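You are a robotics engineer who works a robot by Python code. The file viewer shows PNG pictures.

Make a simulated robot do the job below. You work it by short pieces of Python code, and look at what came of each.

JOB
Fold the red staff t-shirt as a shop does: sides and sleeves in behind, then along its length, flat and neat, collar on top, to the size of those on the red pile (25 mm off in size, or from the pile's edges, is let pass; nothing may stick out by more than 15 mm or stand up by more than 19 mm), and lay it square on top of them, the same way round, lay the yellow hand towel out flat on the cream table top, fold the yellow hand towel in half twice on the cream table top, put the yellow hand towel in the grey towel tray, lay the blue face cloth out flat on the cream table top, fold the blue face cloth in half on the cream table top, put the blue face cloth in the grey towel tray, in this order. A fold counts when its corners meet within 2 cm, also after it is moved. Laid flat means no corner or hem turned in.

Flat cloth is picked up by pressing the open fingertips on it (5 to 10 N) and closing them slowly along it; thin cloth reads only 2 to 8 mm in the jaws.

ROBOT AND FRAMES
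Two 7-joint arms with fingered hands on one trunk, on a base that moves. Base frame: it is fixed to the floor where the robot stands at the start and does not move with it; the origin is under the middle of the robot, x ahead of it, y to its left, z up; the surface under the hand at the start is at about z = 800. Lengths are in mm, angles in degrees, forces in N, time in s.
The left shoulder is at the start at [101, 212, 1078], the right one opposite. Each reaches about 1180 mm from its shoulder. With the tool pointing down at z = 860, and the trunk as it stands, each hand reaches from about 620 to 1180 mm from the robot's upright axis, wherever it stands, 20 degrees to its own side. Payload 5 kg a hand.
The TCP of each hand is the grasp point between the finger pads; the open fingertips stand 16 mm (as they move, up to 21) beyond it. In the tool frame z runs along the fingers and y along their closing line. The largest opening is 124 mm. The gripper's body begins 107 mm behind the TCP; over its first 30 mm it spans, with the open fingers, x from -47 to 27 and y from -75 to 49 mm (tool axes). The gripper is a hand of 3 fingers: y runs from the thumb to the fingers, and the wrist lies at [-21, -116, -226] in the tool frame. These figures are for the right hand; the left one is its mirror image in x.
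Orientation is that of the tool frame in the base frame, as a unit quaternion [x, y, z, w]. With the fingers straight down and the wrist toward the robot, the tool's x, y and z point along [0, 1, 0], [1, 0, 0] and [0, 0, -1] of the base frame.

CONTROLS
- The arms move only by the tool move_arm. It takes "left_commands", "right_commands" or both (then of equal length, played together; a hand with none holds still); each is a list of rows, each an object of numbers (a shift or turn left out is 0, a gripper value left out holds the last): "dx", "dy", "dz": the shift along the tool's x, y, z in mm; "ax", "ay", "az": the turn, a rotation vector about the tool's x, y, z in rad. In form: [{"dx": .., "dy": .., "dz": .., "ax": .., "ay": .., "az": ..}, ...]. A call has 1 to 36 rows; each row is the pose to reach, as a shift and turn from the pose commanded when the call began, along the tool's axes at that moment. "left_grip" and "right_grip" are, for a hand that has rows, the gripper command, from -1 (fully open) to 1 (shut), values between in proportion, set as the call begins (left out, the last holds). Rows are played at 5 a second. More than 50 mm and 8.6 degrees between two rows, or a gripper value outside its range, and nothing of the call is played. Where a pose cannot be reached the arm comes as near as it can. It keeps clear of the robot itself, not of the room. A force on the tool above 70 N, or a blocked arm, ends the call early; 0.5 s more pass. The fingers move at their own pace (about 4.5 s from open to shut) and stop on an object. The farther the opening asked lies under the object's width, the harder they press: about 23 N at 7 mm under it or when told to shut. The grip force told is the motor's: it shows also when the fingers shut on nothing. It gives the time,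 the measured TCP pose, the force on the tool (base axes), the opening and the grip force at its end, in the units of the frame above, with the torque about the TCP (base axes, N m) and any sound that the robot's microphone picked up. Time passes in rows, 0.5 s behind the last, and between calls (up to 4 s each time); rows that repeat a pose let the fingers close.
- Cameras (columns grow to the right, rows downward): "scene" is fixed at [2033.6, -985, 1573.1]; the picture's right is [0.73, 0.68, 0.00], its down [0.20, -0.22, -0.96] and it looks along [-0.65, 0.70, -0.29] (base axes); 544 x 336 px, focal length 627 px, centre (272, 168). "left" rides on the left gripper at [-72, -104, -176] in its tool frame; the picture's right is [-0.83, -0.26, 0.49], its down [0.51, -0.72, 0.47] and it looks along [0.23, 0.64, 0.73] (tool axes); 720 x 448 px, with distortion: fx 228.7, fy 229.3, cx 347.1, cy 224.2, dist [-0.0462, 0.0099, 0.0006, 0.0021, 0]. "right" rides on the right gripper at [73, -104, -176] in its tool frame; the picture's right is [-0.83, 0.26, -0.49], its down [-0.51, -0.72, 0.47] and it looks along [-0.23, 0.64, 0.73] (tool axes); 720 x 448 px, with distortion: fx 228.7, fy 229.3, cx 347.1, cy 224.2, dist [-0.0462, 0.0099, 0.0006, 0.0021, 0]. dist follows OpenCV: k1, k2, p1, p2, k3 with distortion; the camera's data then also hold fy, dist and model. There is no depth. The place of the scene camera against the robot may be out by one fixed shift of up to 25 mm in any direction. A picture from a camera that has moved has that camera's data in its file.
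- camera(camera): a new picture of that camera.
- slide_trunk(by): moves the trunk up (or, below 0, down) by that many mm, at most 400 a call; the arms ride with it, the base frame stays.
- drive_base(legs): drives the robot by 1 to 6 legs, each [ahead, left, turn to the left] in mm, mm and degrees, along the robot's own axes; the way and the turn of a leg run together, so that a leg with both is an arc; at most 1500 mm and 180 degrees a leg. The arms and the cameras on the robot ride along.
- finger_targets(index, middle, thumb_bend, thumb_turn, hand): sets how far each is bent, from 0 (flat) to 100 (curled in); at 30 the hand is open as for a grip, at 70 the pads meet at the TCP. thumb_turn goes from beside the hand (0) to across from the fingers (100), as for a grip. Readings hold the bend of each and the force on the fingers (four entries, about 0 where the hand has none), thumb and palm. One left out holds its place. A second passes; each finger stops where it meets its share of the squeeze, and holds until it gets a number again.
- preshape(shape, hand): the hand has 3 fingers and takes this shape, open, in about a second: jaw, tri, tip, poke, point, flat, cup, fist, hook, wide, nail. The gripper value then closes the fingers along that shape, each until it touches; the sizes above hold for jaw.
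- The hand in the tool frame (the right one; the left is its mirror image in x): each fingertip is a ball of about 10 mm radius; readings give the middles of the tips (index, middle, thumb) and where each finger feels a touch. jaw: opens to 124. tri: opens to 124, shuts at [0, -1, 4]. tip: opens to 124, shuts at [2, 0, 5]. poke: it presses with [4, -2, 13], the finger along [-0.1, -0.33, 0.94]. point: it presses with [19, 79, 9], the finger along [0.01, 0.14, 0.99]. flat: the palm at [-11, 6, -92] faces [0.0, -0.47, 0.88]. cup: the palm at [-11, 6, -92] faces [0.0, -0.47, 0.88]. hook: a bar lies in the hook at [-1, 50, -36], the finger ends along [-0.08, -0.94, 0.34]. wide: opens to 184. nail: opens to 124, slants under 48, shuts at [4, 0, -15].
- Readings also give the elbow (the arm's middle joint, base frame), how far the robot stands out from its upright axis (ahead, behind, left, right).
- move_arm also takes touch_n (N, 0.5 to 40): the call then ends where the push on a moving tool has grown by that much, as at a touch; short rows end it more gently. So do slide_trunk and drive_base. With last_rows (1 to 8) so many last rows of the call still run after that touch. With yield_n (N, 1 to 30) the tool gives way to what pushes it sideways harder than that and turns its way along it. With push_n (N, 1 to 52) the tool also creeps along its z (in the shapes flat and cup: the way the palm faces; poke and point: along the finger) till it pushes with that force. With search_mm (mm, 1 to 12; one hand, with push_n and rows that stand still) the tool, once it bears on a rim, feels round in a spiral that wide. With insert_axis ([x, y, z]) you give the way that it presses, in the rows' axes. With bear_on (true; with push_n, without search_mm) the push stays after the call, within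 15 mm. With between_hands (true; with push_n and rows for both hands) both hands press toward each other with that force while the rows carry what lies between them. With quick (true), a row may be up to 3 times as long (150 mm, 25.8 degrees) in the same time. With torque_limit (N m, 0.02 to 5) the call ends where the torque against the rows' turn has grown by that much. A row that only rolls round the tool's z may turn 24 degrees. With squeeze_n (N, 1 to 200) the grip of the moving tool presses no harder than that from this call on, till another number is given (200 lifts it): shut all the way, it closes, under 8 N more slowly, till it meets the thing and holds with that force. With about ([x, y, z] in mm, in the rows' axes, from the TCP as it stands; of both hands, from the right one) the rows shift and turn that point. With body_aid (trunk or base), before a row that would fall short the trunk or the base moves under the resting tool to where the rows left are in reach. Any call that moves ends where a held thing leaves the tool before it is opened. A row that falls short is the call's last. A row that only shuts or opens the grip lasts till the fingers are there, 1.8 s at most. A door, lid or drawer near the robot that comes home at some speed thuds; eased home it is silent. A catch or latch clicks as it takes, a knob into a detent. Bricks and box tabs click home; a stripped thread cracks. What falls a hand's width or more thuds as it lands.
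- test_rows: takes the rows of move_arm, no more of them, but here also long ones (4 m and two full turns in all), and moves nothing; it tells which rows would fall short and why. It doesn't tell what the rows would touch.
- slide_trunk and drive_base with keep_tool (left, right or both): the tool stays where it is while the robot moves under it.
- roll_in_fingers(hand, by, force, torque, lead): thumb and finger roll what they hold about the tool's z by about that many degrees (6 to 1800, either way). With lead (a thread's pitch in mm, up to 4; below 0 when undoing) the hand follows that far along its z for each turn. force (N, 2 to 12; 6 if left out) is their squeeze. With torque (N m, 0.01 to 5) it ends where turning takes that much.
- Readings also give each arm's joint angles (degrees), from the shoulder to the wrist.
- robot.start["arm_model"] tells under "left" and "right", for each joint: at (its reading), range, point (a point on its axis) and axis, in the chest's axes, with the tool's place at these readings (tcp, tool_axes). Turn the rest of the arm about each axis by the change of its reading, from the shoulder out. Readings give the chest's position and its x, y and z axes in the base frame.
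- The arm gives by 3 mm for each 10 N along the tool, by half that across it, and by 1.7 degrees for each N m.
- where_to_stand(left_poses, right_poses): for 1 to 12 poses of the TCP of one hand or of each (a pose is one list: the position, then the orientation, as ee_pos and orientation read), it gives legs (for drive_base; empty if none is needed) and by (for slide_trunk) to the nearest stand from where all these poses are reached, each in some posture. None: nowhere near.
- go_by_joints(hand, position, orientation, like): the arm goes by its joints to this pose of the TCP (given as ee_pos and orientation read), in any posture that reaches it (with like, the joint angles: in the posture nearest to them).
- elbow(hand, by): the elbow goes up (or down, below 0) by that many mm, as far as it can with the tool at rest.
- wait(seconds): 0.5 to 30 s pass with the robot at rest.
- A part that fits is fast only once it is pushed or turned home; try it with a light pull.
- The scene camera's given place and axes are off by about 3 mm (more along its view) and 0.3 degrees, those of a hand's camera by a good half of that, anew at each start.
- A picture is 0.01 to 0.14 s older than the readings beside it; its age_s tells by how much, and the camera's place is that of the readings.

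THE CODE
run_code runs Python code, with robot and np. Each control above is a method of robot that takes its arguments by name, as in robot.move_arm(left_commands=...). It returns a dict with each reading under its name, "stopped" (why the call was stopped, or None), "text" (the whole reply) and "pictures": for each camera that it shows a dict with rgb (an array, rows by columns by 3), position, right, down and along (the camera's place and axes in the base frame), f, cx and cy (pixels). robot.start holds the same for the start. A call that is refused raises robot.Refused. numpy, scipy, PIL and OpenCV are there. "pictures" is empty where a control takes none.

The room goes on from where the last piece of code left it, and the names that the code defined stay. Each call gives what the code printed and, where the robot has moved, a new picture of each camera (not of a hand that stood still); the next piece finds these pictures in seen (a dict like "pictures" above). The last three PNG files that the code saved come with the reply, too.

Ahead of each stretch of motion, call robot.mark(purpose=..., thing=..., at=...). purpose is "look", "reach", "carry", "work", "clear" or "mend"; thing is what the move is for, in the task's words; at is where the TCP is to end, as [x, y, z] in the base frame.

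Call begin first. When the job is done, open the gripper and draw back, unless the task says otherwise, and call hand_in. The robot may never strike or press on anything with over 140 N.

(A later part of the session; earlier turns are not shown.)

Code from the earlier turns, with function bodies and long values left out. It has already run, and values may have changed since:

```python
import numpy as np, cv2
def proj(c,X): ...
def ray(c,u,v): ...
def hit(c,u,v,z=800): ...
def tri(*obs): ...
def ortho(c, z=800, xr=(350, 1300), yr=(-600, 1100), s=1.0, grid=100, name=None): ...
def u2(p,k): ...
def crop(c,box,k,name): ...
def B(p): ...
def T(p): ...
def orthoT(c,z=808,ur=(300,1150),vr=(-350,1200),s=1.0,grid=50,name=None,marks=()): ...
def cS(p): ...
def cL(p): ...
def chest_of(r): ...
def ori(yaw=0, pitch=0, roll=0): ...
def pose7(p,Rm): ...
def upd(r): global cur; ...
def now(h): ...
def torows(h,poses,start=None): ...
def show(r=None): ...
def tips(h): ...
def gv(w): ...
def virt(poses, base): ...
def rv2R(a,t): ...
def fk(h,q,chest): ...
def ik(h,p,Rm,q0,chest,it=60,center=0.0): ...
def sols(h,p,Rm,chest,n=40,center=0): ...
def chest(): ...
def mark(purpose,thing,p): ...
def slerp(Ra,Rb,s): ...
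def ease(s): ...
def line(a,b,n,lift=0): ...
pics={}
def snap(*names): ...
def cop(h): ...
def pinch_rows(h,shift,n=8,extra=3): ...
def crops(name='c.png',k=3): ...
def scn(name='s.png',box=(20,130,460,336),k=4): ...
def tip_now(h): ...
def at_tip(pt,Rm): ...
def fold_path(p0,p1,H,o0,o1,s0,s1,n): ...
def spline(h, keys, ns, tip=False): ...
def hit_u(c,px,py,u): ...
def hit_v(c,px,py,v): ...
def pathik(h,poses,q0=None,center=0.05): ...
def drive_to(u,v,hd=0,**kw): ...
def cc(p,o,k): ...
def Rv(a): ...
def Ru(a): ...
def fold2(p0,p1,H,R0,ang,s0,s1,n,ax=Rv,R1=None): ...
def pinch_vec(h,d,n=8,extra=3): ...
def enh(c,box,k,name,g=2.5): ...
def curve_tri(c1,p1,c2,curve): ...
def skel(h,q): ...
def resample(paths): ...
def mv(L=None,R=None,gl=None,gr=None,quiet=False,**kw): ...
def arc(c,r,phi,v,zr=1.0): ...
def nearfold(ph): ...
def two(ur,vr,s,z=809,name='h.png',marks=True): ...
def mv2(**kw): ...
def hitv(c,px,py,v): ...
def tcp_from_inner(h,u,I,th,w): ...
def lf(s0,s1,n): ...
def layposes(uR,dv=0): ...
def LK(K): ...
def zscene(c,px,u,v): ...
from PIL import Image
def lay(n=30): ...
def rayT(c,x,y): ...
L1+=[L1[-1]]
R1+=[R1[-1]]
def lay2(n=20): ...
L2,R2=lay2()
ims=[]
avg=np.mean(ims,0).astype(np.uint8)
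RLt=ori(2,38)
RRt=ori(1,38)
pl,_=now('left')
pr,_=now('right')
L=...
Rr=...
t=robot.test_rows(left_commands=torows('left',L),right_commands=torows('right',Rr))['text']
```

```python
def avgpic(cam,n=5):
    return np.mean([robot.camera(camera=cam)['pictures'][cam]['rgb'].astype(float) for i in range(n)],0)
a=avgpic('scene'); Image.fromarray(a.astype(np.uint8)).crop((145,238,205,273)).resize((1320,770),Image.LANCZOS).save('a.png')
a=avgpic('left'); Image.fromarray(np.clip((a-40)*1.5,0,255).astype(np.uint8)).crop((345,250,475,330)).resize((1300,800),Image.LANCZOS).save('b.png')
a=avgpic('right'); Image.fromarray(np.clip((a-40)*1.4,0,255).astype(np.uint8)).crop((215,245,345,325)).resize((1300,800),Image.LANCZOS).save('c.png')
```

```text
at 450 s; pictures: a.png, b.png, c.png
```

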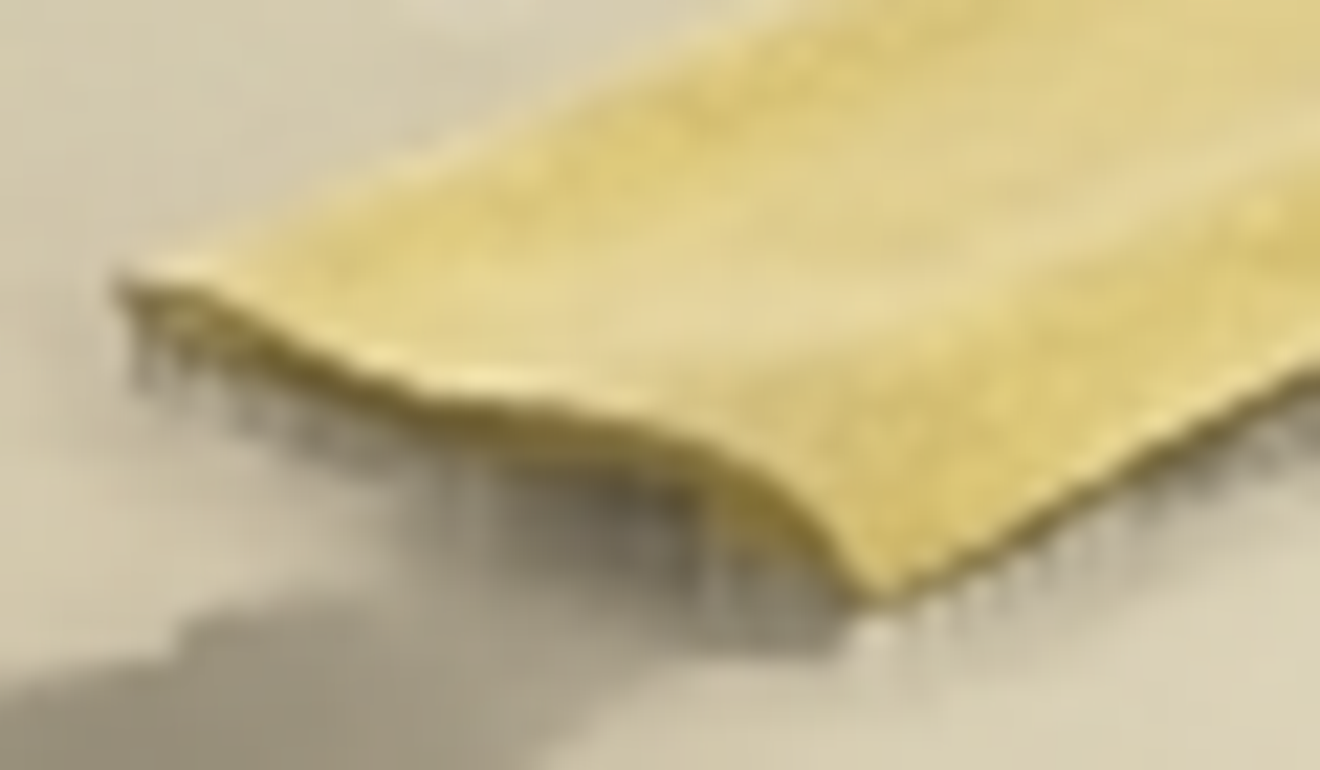

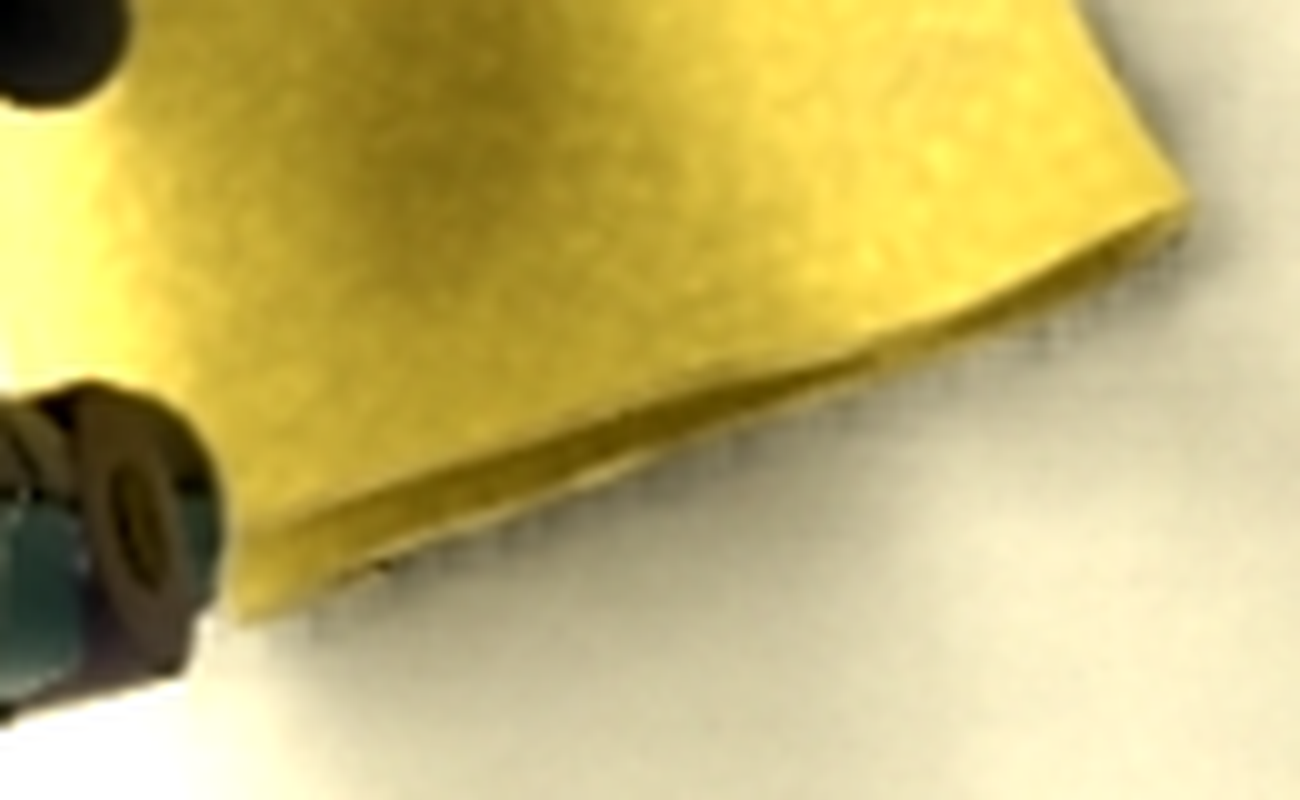

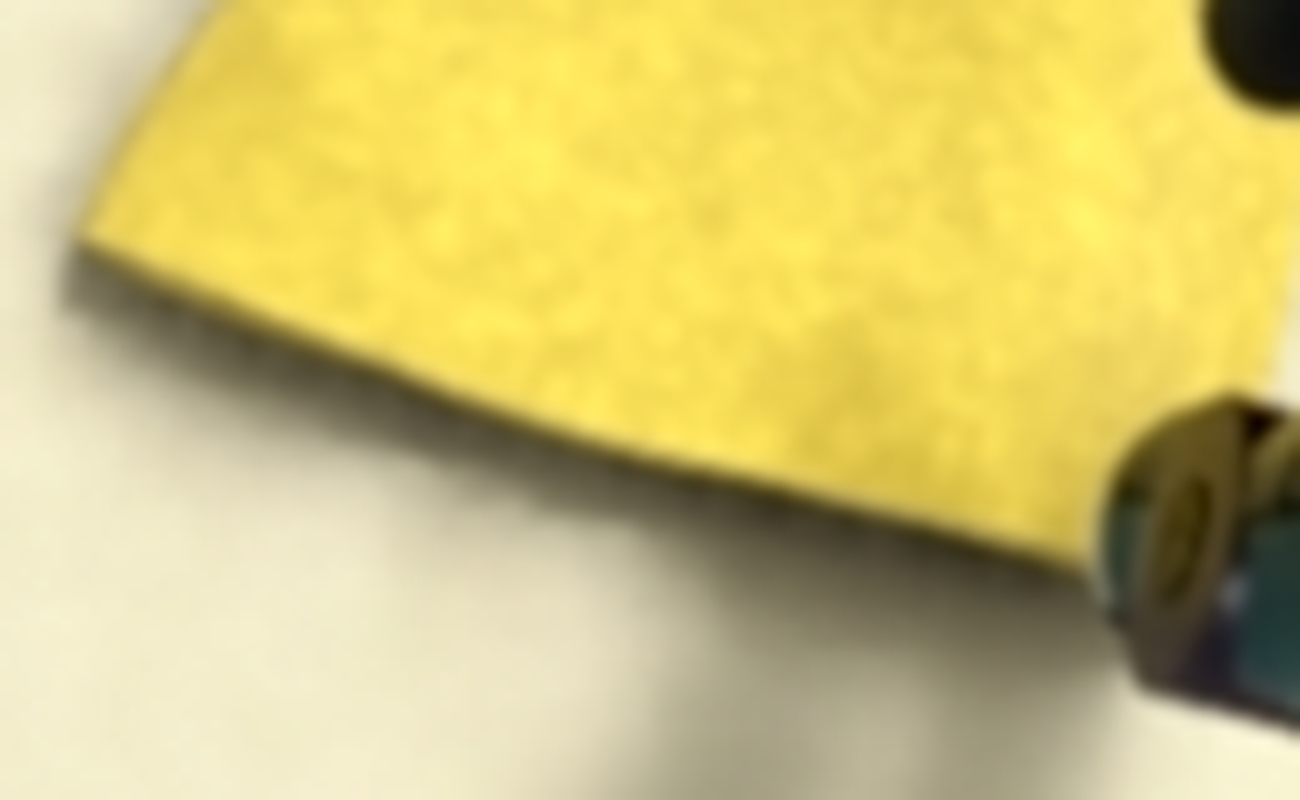

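```python
RLe=ori(4,5); RRe=ori(-2,5)
L=spline('left',[(np.array([648,311,868.]),RLe)],[14]); Rr=spline('right',[(np.array([650,-64,868.]),RRe)],[14])
t=robot.test_rows(left_commands=torows('left',L),right_commands=torows('right',Rr))['text']; print(t[:100])
mark('mend','yellow hand towel, fold edge',[648,311,820])
mv2(L=L,R=Rr,gl=gv(29),gr=gv(29))
snap(); Y13=dict(pics)
two((580,860),(-140,380),1.8,z=811)
print(tips('left'),tips('right'))
```

```text
every row is in reach
left fingertips at the last pose, as now bent (base frame): [[630.0, 386.0, 86
t 453.1 stopped: None
  left [648.1 310.6 868. ] F [0.0, -0.3, -0.4] w 28.9 g 0.0 q [72, 51, -70, 127, 21, -83, 76] elb [ 337.  730. 1068.]
  right [651.2 -64.  867.2] F [0.0, -0.1, 0.3] w 27.4 g 0.0 q [81, 64, -80, 127, 26, -68, 76] elb [ 290. -457. 1149.]
[[672.87398139 303.59571808 865.01628643]
 [670.76738286 328.60868543 864.78453944]
 [624.21787705 308.96936476 862.16717579]] [[675.6471495  -57.20264023 864.35696862]
 [675.265035   -81.40478628 864.36770038]
 [626.64745756 -63.82145555 861.2793927 ]]
at 453 s; pictures: scene, right, left, h.png
```

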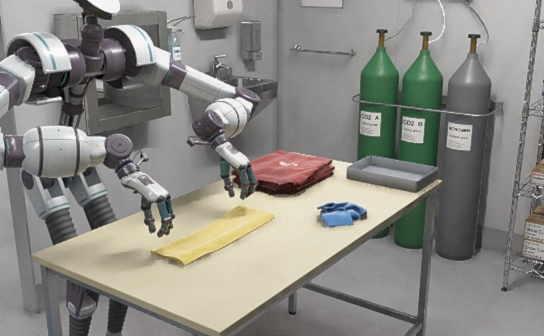

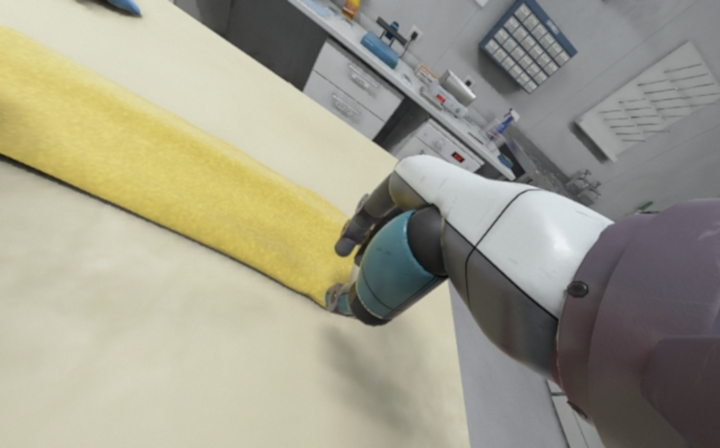

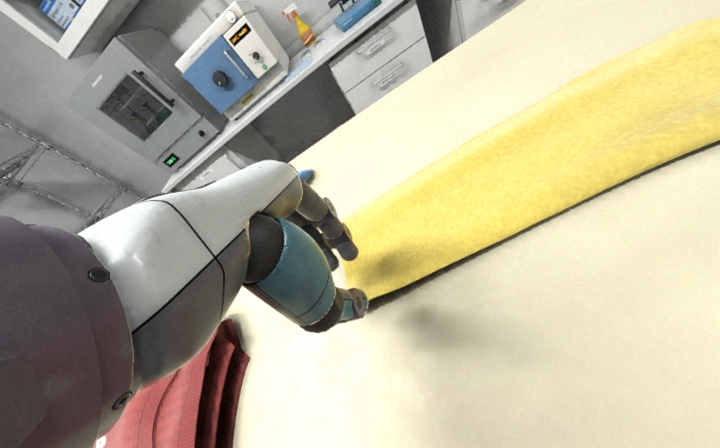

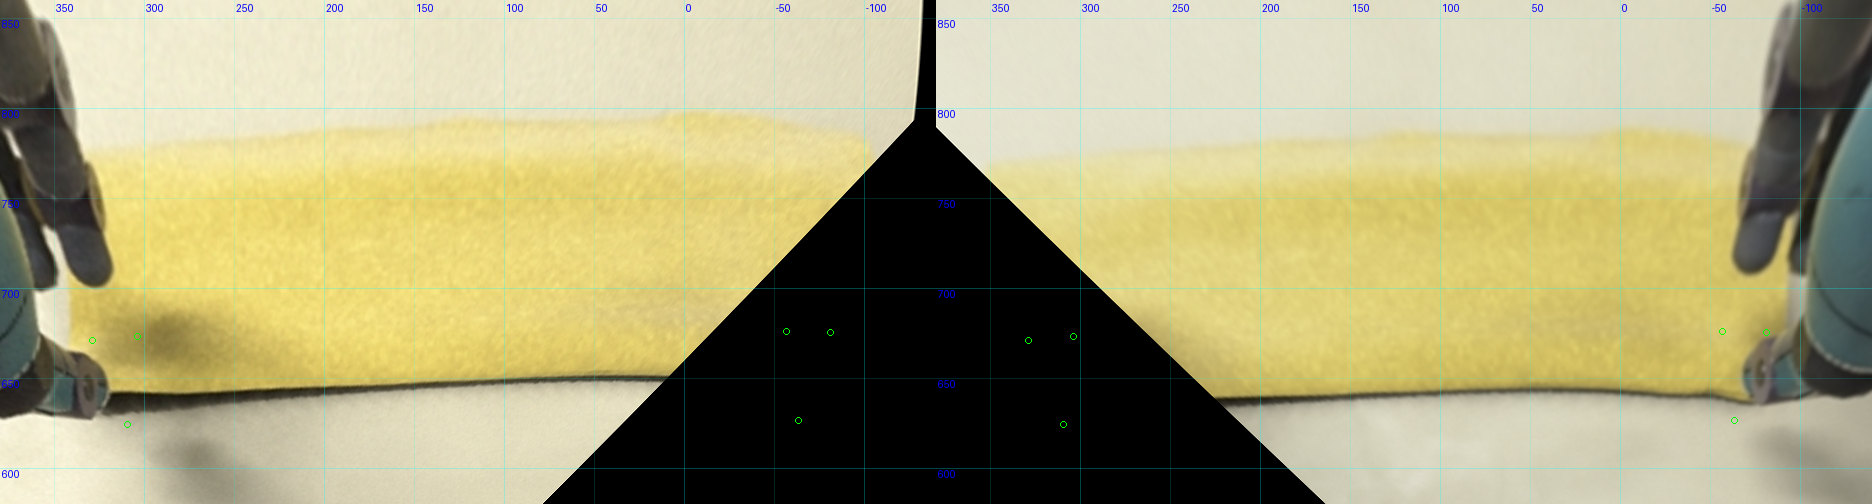

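```python
L=spline('left',[(np.array([646,311,829.]),RLe)],[5]); Rr=spline('right',[(np.array([647,-64,829.]),RRe)],[5])
mv2(L=L,R=Rr)
mv2(L=[L[-1]]*5,R=[Rr[-1]]*5,push_n=7)
print(tips('left'),tips('right'))
mv2(L=pinch_vec('left',np.array([9,0,0.]),6,3),R=pinch_vec('right',np.array([9,0,0.]),6,3),gl=1,gr=1,push_n=6)
def pd(h):
    t_=tips(h); return np.round([np.linalg.norm(t_[0]-t_[2]),np.linalg.norm(t_[1]-t_[2])],1)
print(pd('left'),pd('right'))
snap()
crop(pics['left'],(280,200,460,350),5,'a.png'); crop(pics['right'],(240,200,420,350),5,'b.png'); crop(pics['scene'],(130,170,310,290),6,'c.png')
```

```text
t 454.5 stopped: None
  left [646.6 311.7 829. ] F [0.1, -0.6, -0.3] w 28.9 g 0.1 q [69, 50, -71, 125, 17, -80, 77] elb [ 328.  727. 1051.]
  right [646.5 -63.8 829.8] F [-0.2, 0.2, 0.4] w 27.4 g 0.0 q [80, 63, -83, 125, 22, -67, 78] elb [ 290. -453. 1136.]
t 456.0 stopped: None
  left [646.4 310.6 819.9] F [-1.0, 0.5, 6.8] w 28.5 g 0.1 q [69, 50, -71, 124, 16, -80, 77] elb [ 325.  724. 1046.]
  right [647.2 -64.  819.9] F [-0.3, -0.3, 4.5] w 29.3 g 0.0 q [78, 62, -83, 124, 21, -66, 78] elb [ 291. -451. 1131.]
[[671.76649509 304.96176421 817.17806129]
 [669.06841459 328.6284271  816.80465915]
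 [622.53143785 308.99060794 813.96285419]] [[671.14185667 -56.36614591 817.72923778]
 [670.78665689 -81.06939506 817.67166826]
 [622.58015004 -63.8738092  814.12984327]]
t 458.3 stopped: None
  left [655.6 310.4 821.2] F [0.5, 0.1, 5.7] w 2.5 g 13.6 q [69, 50, -71, 123, 17, -79, 76] elb [ 329.  721. 1046.]
  right [656.1 -63.2 820.9] F [-0.6, 1.2, 4.8] w 0.0 g 13.8 q [79, 62, -82, 123, 22, -66, 78] elb [ 295. -449. 1130.]
[22.3 22.9] [15.1 16.3]
at 458 s; pictures: scene, right, left, a.png, b.png, c.png
```

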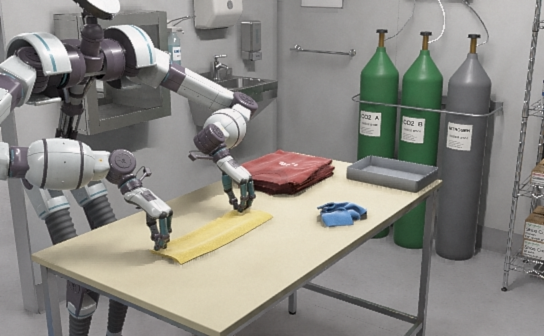

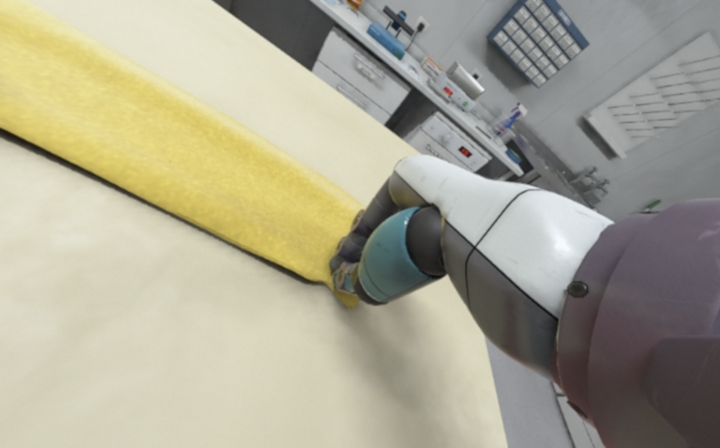

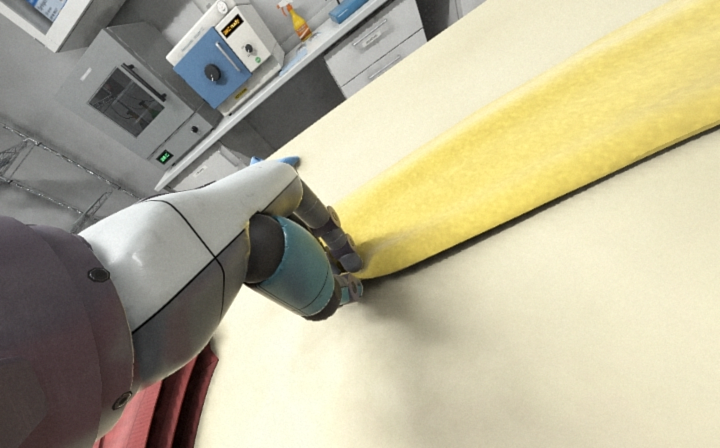

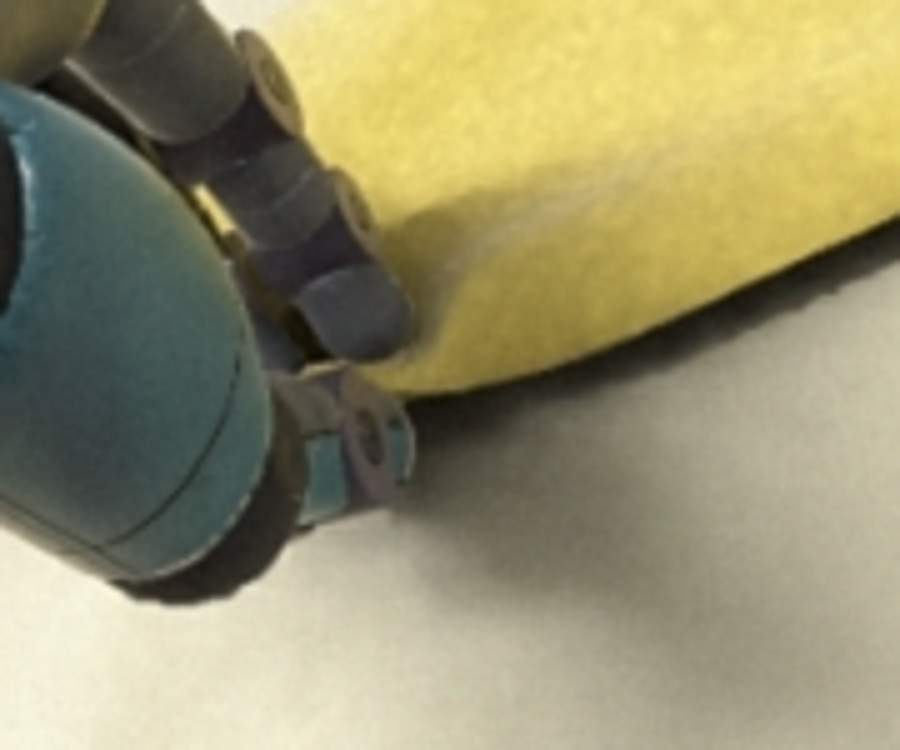

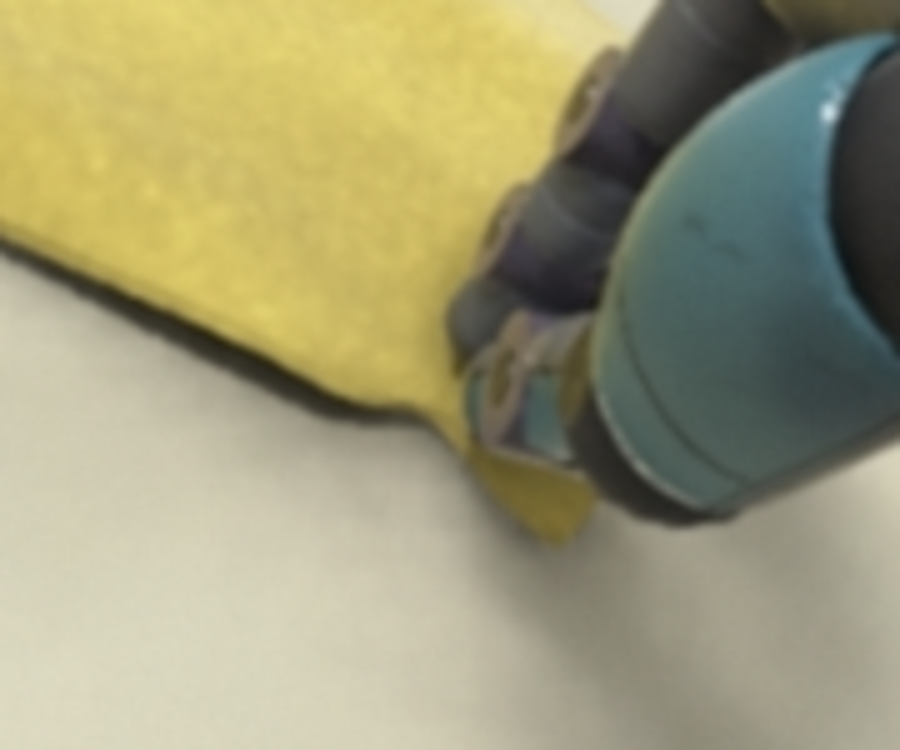

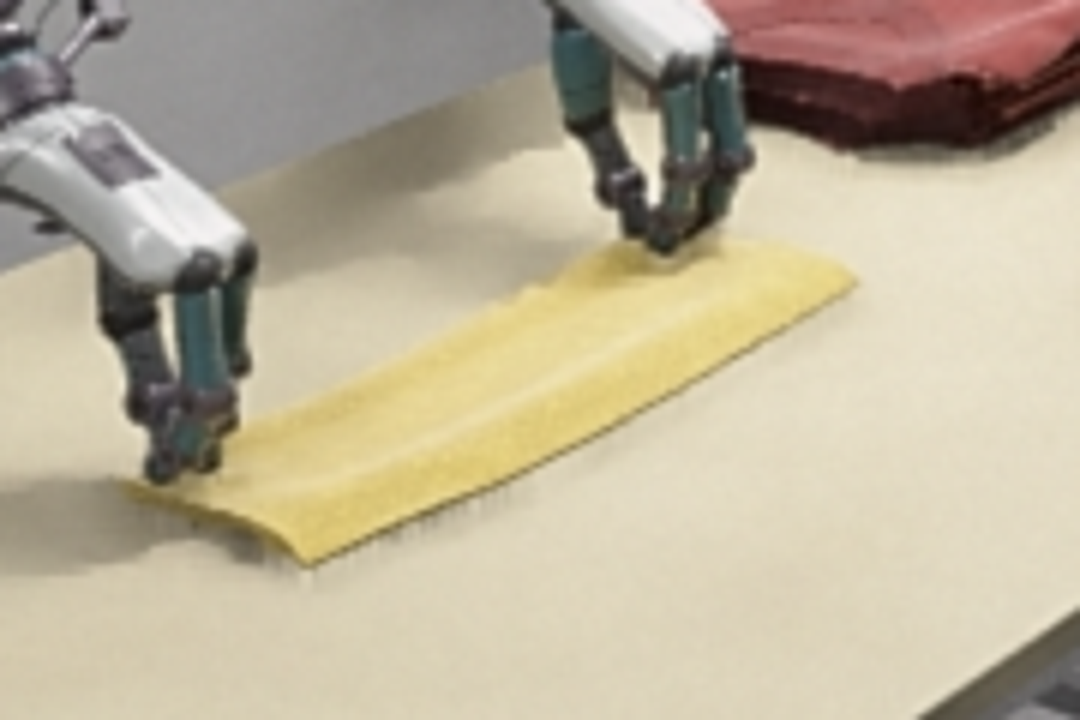

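```python
pr,_=now('right')
RRs=ori(-2,2)
Rr=spline('right',[(pr+[3,4,14],RRe),(np.array([668,-42,833.]),RRs),(np.array([670,-38,826.]),RRs)],[2,3,2])
mv2(R=Rr)
mv2(R=[Rr[-1]]*3,push_n=4)
pl,Rl=now('left'); pr,Rr_=now('right')
d=np.array([362,-25,0.])
L=[(pl+d*ease(i/22),Rl) for i in range(1,23)]; Rr=[(pr+d*ease(i/22),Rr_) for i in range(1,23)]
t=robot.test_rows(left_commands=torows('left',L),right_commands=torows('right',Rr))['text']; print(t[:300])
if t.startswith('every'):
    mark('mend','yellow hand towel, tucked hem',pl+d)
    mv2(L=L[:11],R=Rr[:11],push_n=4) if False else None
    mv2(L=L,R=Rr,push_n=4)
    snap()
    crop(pics['scene'],(220,200,380,320),7,'c.png')
```

```text
t 460.2 stopped: None
  left [655.8 310.  821.3] F [0.3, -0.4, 5.6] w 1.5 g 14.0 q [69, 50, -71, 123, 17, -79, 76] elb [ 329.  721. 1046.]
  right [669.7 -39.  824.3] F [-0.1, -0.1, 0.9] w 0.0 g 14.1 q [80, 58, -81, 121, 27, -68, 75] elb [ 321. -430. 1122.]
t 461.3 stopped: None
  left [655.7 310.1 821.3] F [0.5, -0.4, 5.8] w 1.5 g 13.7 q [69, 50, -71, 123, 17, -79, 76] elb [ 329.  721. 1046.]
  right [670.5 -37.8 823.1] F [-0.1, -0.4, 1.4] w 0.0 g 13.7 q [80, 58, -81, 121, 26, -69, 75] elb [ 323. -429. 1120.]
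every row is in reach
left fingertips at the last pose, as now bent (base frame): [[984.0, 404.0, 813.0], [976.0, 426.0, 811.0], [961.0, 409.0, 812.0]]
right fingertips at the last pose, as now bent (base frame): [[1037.0, 78.0, 817.0], [1036.0, 53.0, 818.0], [1027.0, 66.0, 818.0]]
t 466.1 stopped: None
  left [1016.7  284.2  824.7] F [-0.5, -0.6, 1.1] w 1.3 g 14.2 q [85, 20, -63, 59, 30, -57, 46] elb [ 495.  511. 1067.]
  right [1032.8  -61.3  821.8] F [-1.1, 0.1, 2.9] w 0.0 g 13.5 q [91, 26, -72, 52, 48, -49, 35] elb [ 496. -223. 1111.]
at 466 s; pictures: scene, right, left, c.png
```

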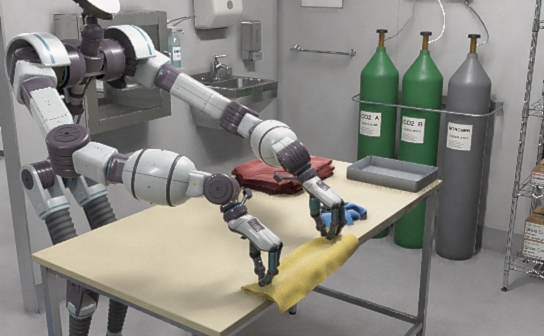

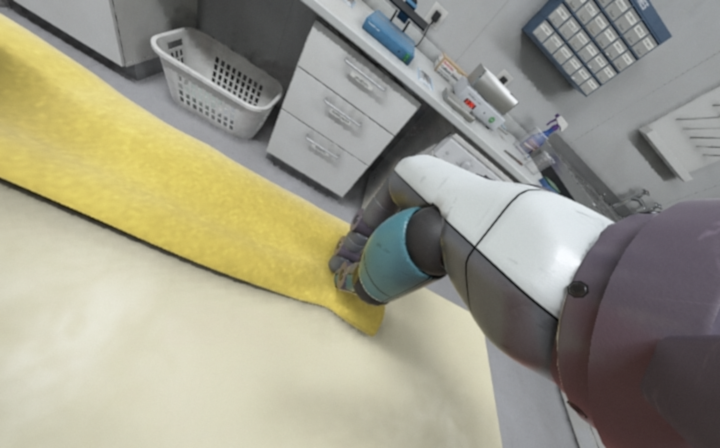

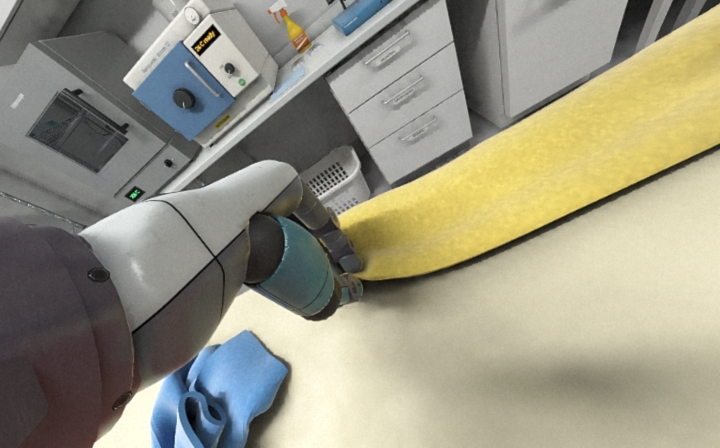

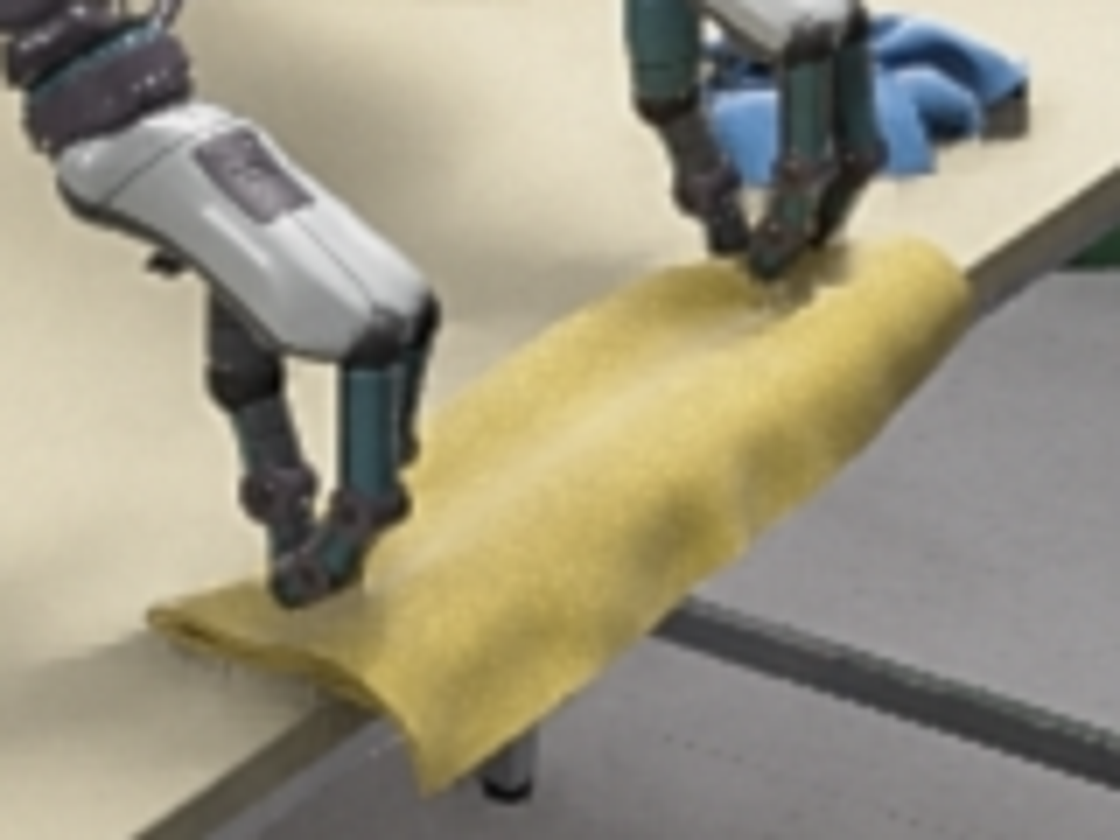

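```python
a=avgpic('scene'); Image.fromarray(a.astype(np.uint8)).crop((300,220,370,280)).resize((1190,1020),Image.LANCZOS).save('a.png')
Image.fromarray(a.astype(np.uint8)).crop((235,265,315,320)).resize((1280,880),Image.LANCZOS).save('b.png')
two((940,1200),(-160,380),1.7,z=811)
```

```text
at 467 s; pictures: a.png, b.png, h.png
```

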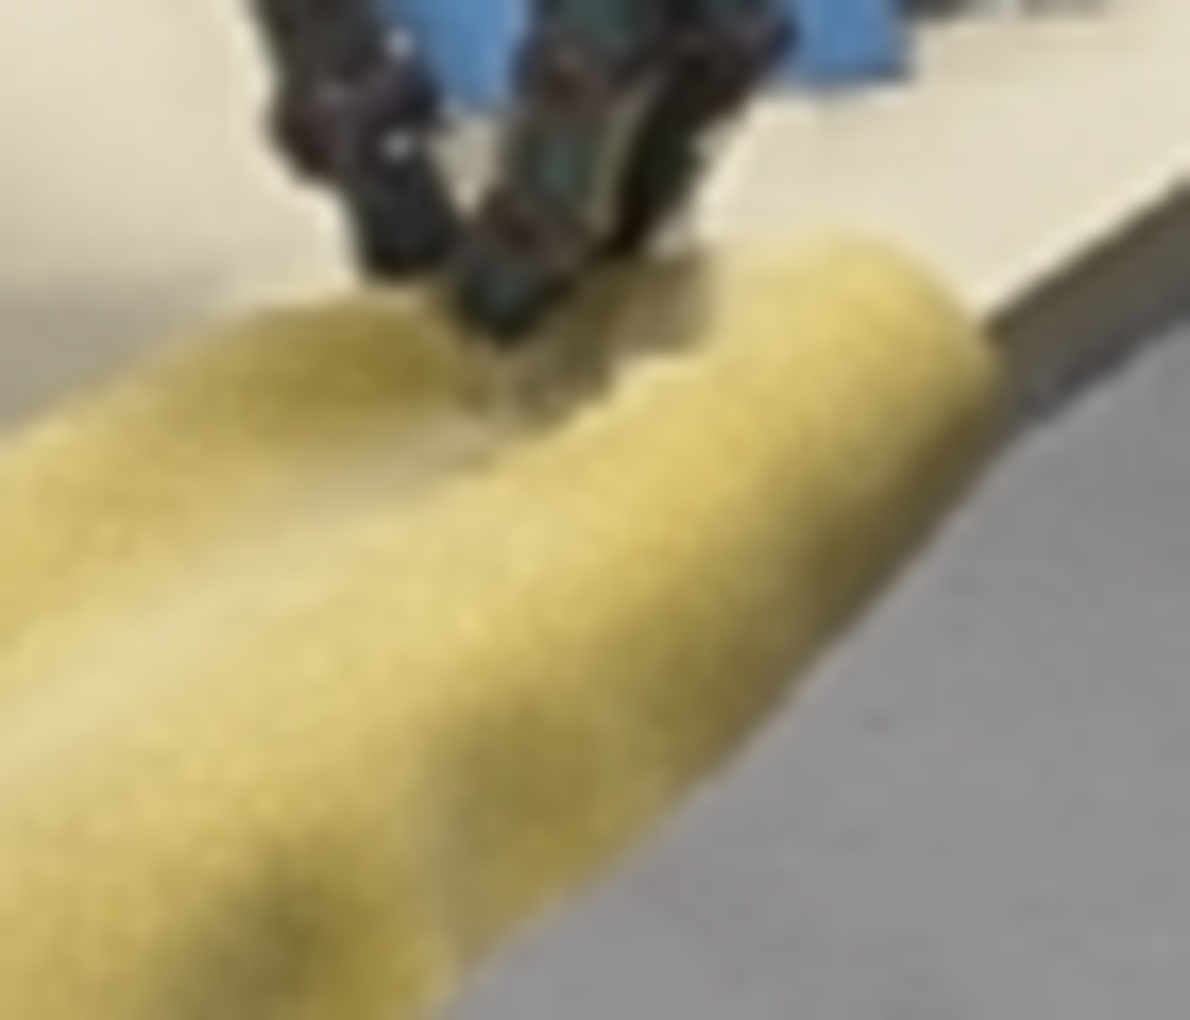

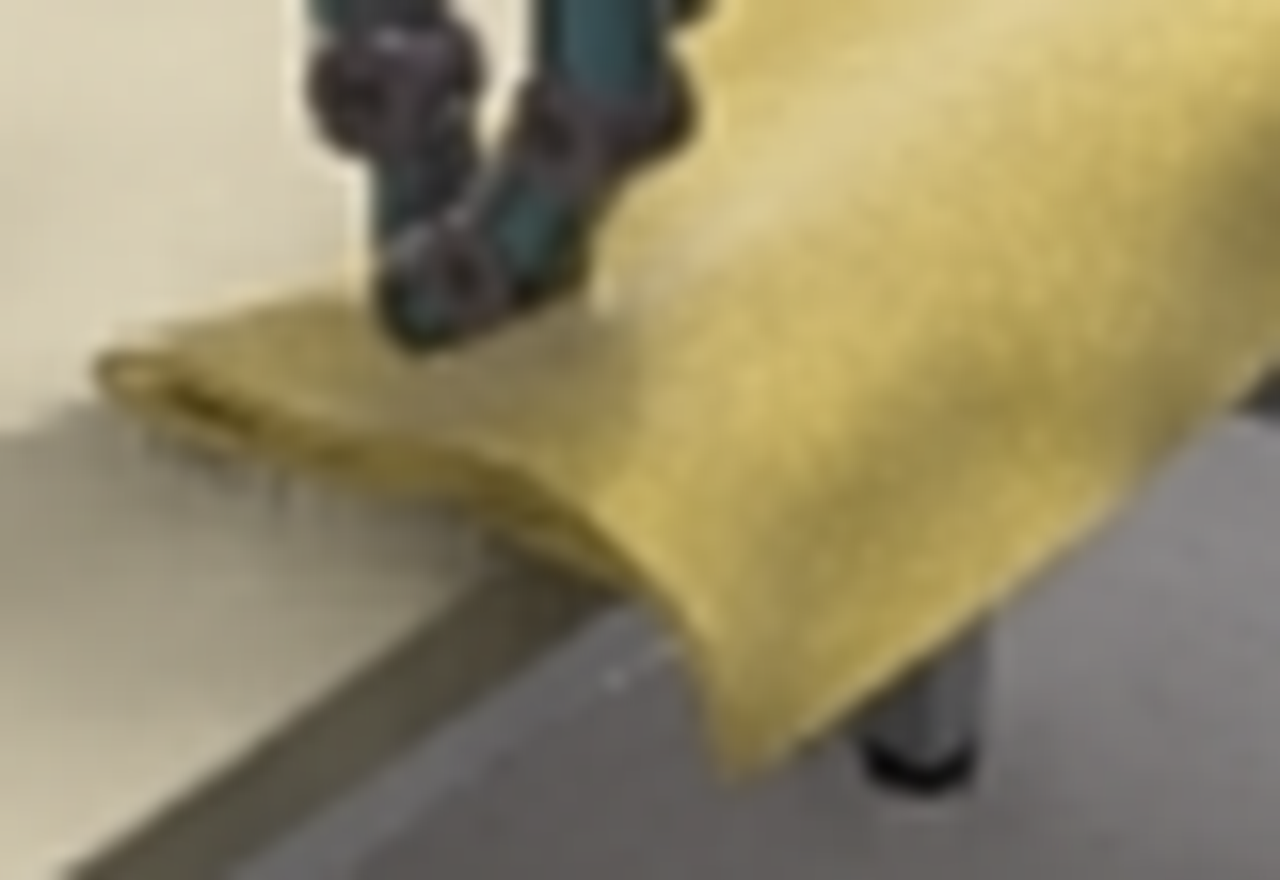

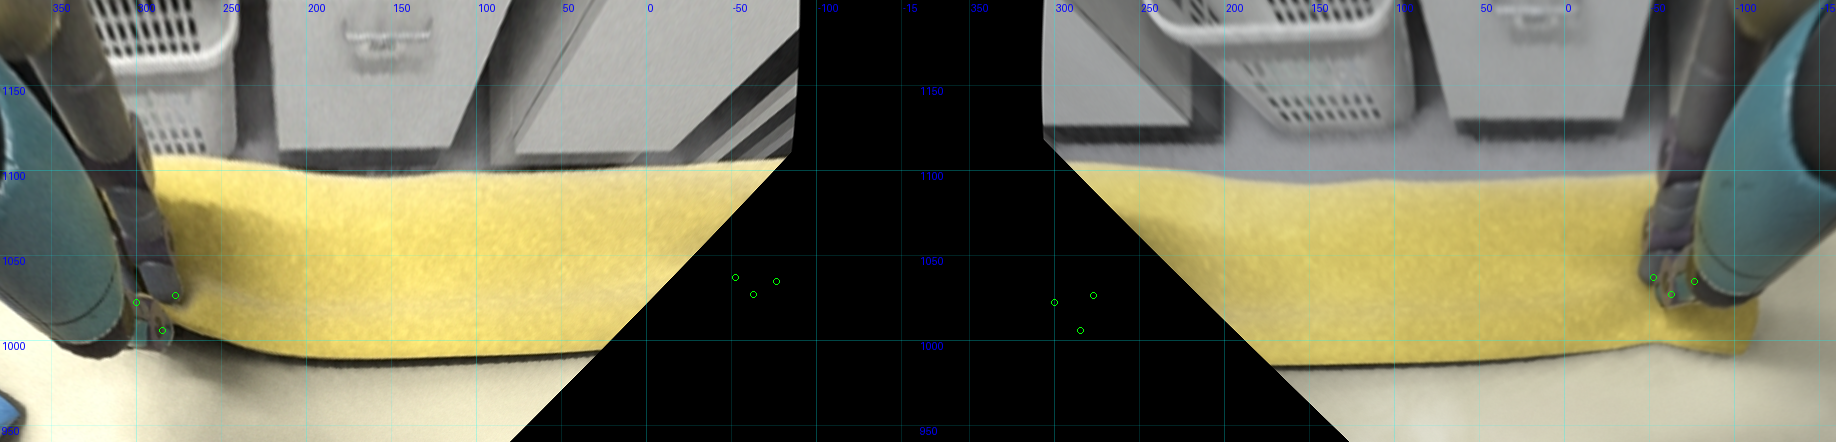

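```python
pl,Rl=now('left')
L=spline('left',[(np.array([1072,280,836.]),ori(2,12))],[8]); L+= [L[-1]]*2
t=robot.test_rows(left_commands=torows('left',L))['text']; print(t[:100])
mv2(L=L)
snap()
a=avgpic('scene'); Image.fromarray(a.astype(np.uint8)).crop((235,210,385,320)).resize((1200,880),Image.LANCZOS).save('a.png')
```

```text
every row is in reach
left fingertips at the last pose, as now bent (base frame): [[1039.0, 406.0, 8
t 468.9 stopped: None
  left [1071.5  279.8  834.7] F [0.3, -0.3, -0.5] w 0.9 g 14.5 q [87, 15, -62, 48, 27, -46, 43] elb [ 510.  475. 1077.]
  right [1032.8  -61.7  821.8] F [-0.4, 0.3, 3.3] w 0.0 g 14.3 q [91, 26, -72, 52, 48, -49, 35] elb [ 495. -223. 1111.]
at 469 s; pictures: scene, left, a.png
```

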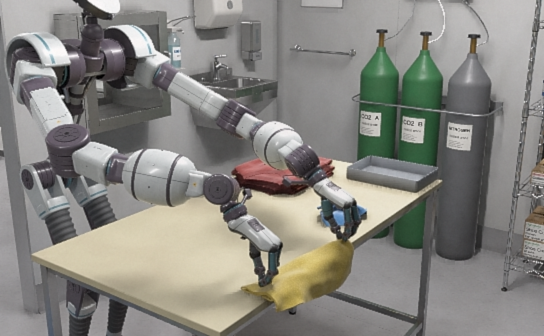

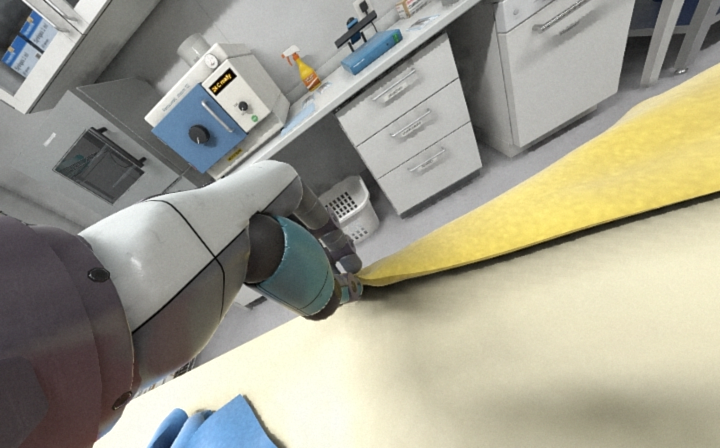

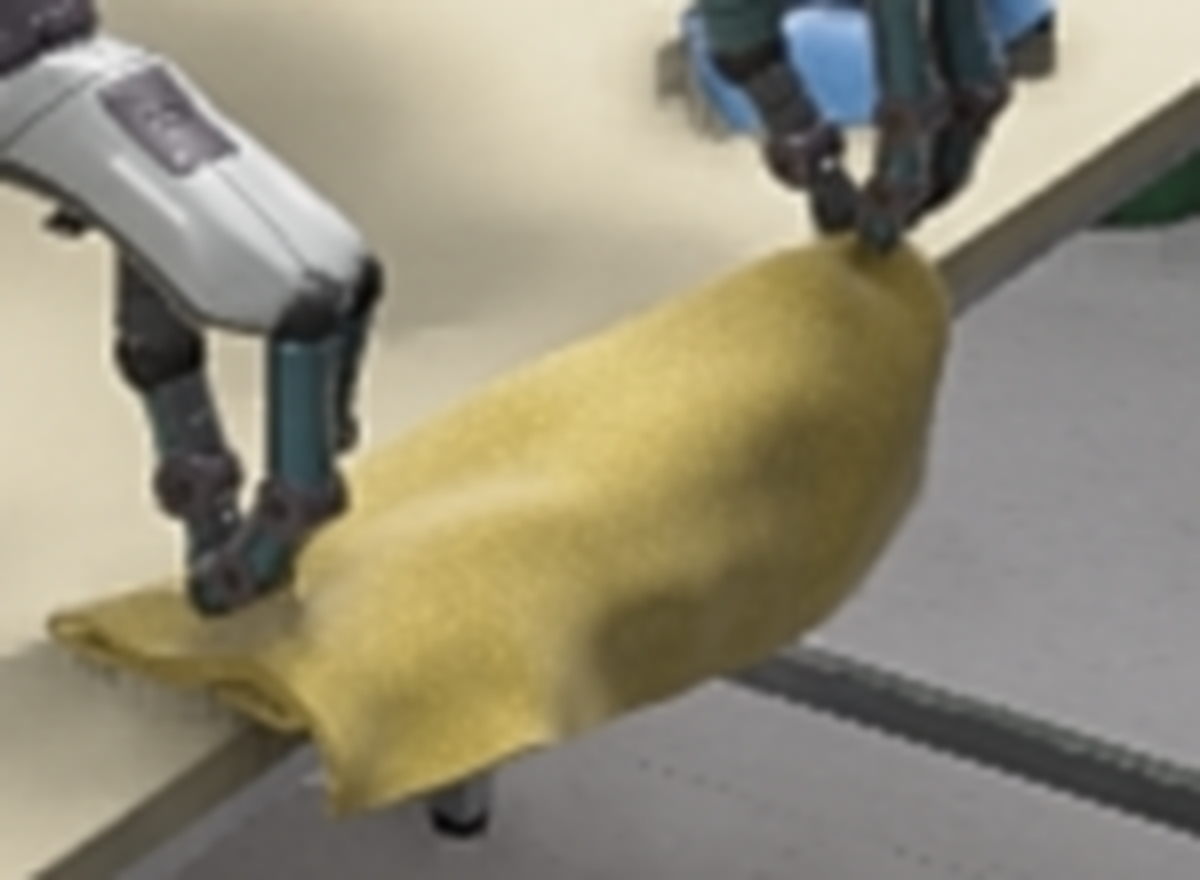

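```python
pr,Rr_=now('right')
Rr=[(pr+np.array([22,0,0.])*ease(i/5),Rr_) for i in range(1,6)]; Rr+=[Rr[-1]]*2
mv2(R=Rr,push_n=4)
snap()
a=avgpic('scene'); Image.fromarray(a.astype(np.uint8)).crop((235,210,385,330)).resize((1200,960),Image.LANCZOS).save('a.png')
Image.fromarray(a.astype(np.uint8)).crop((240,270,320,325)).resize((1280,880),Image.LANCZOS).save('b.png')
```

```text
t 472.0 stopped: None
  left [1071.3  279.7  835. ] F [0.2, -0.3, -0.4] w 0.9 g 14.0 q [87, 15, -62, 49, 27, -46, 43] elb [ 510.  475. 1077.]
  right [1054.9  -62.5  821.6] F [-1.2, 0.0, 3.5] w 0.0 g 13.6 q [92, 22, -71, 44, 50, -47, 30] elb [ 509. -192. 1116.]
at 473 s; pictures: scene, right, a.png, b.png
```

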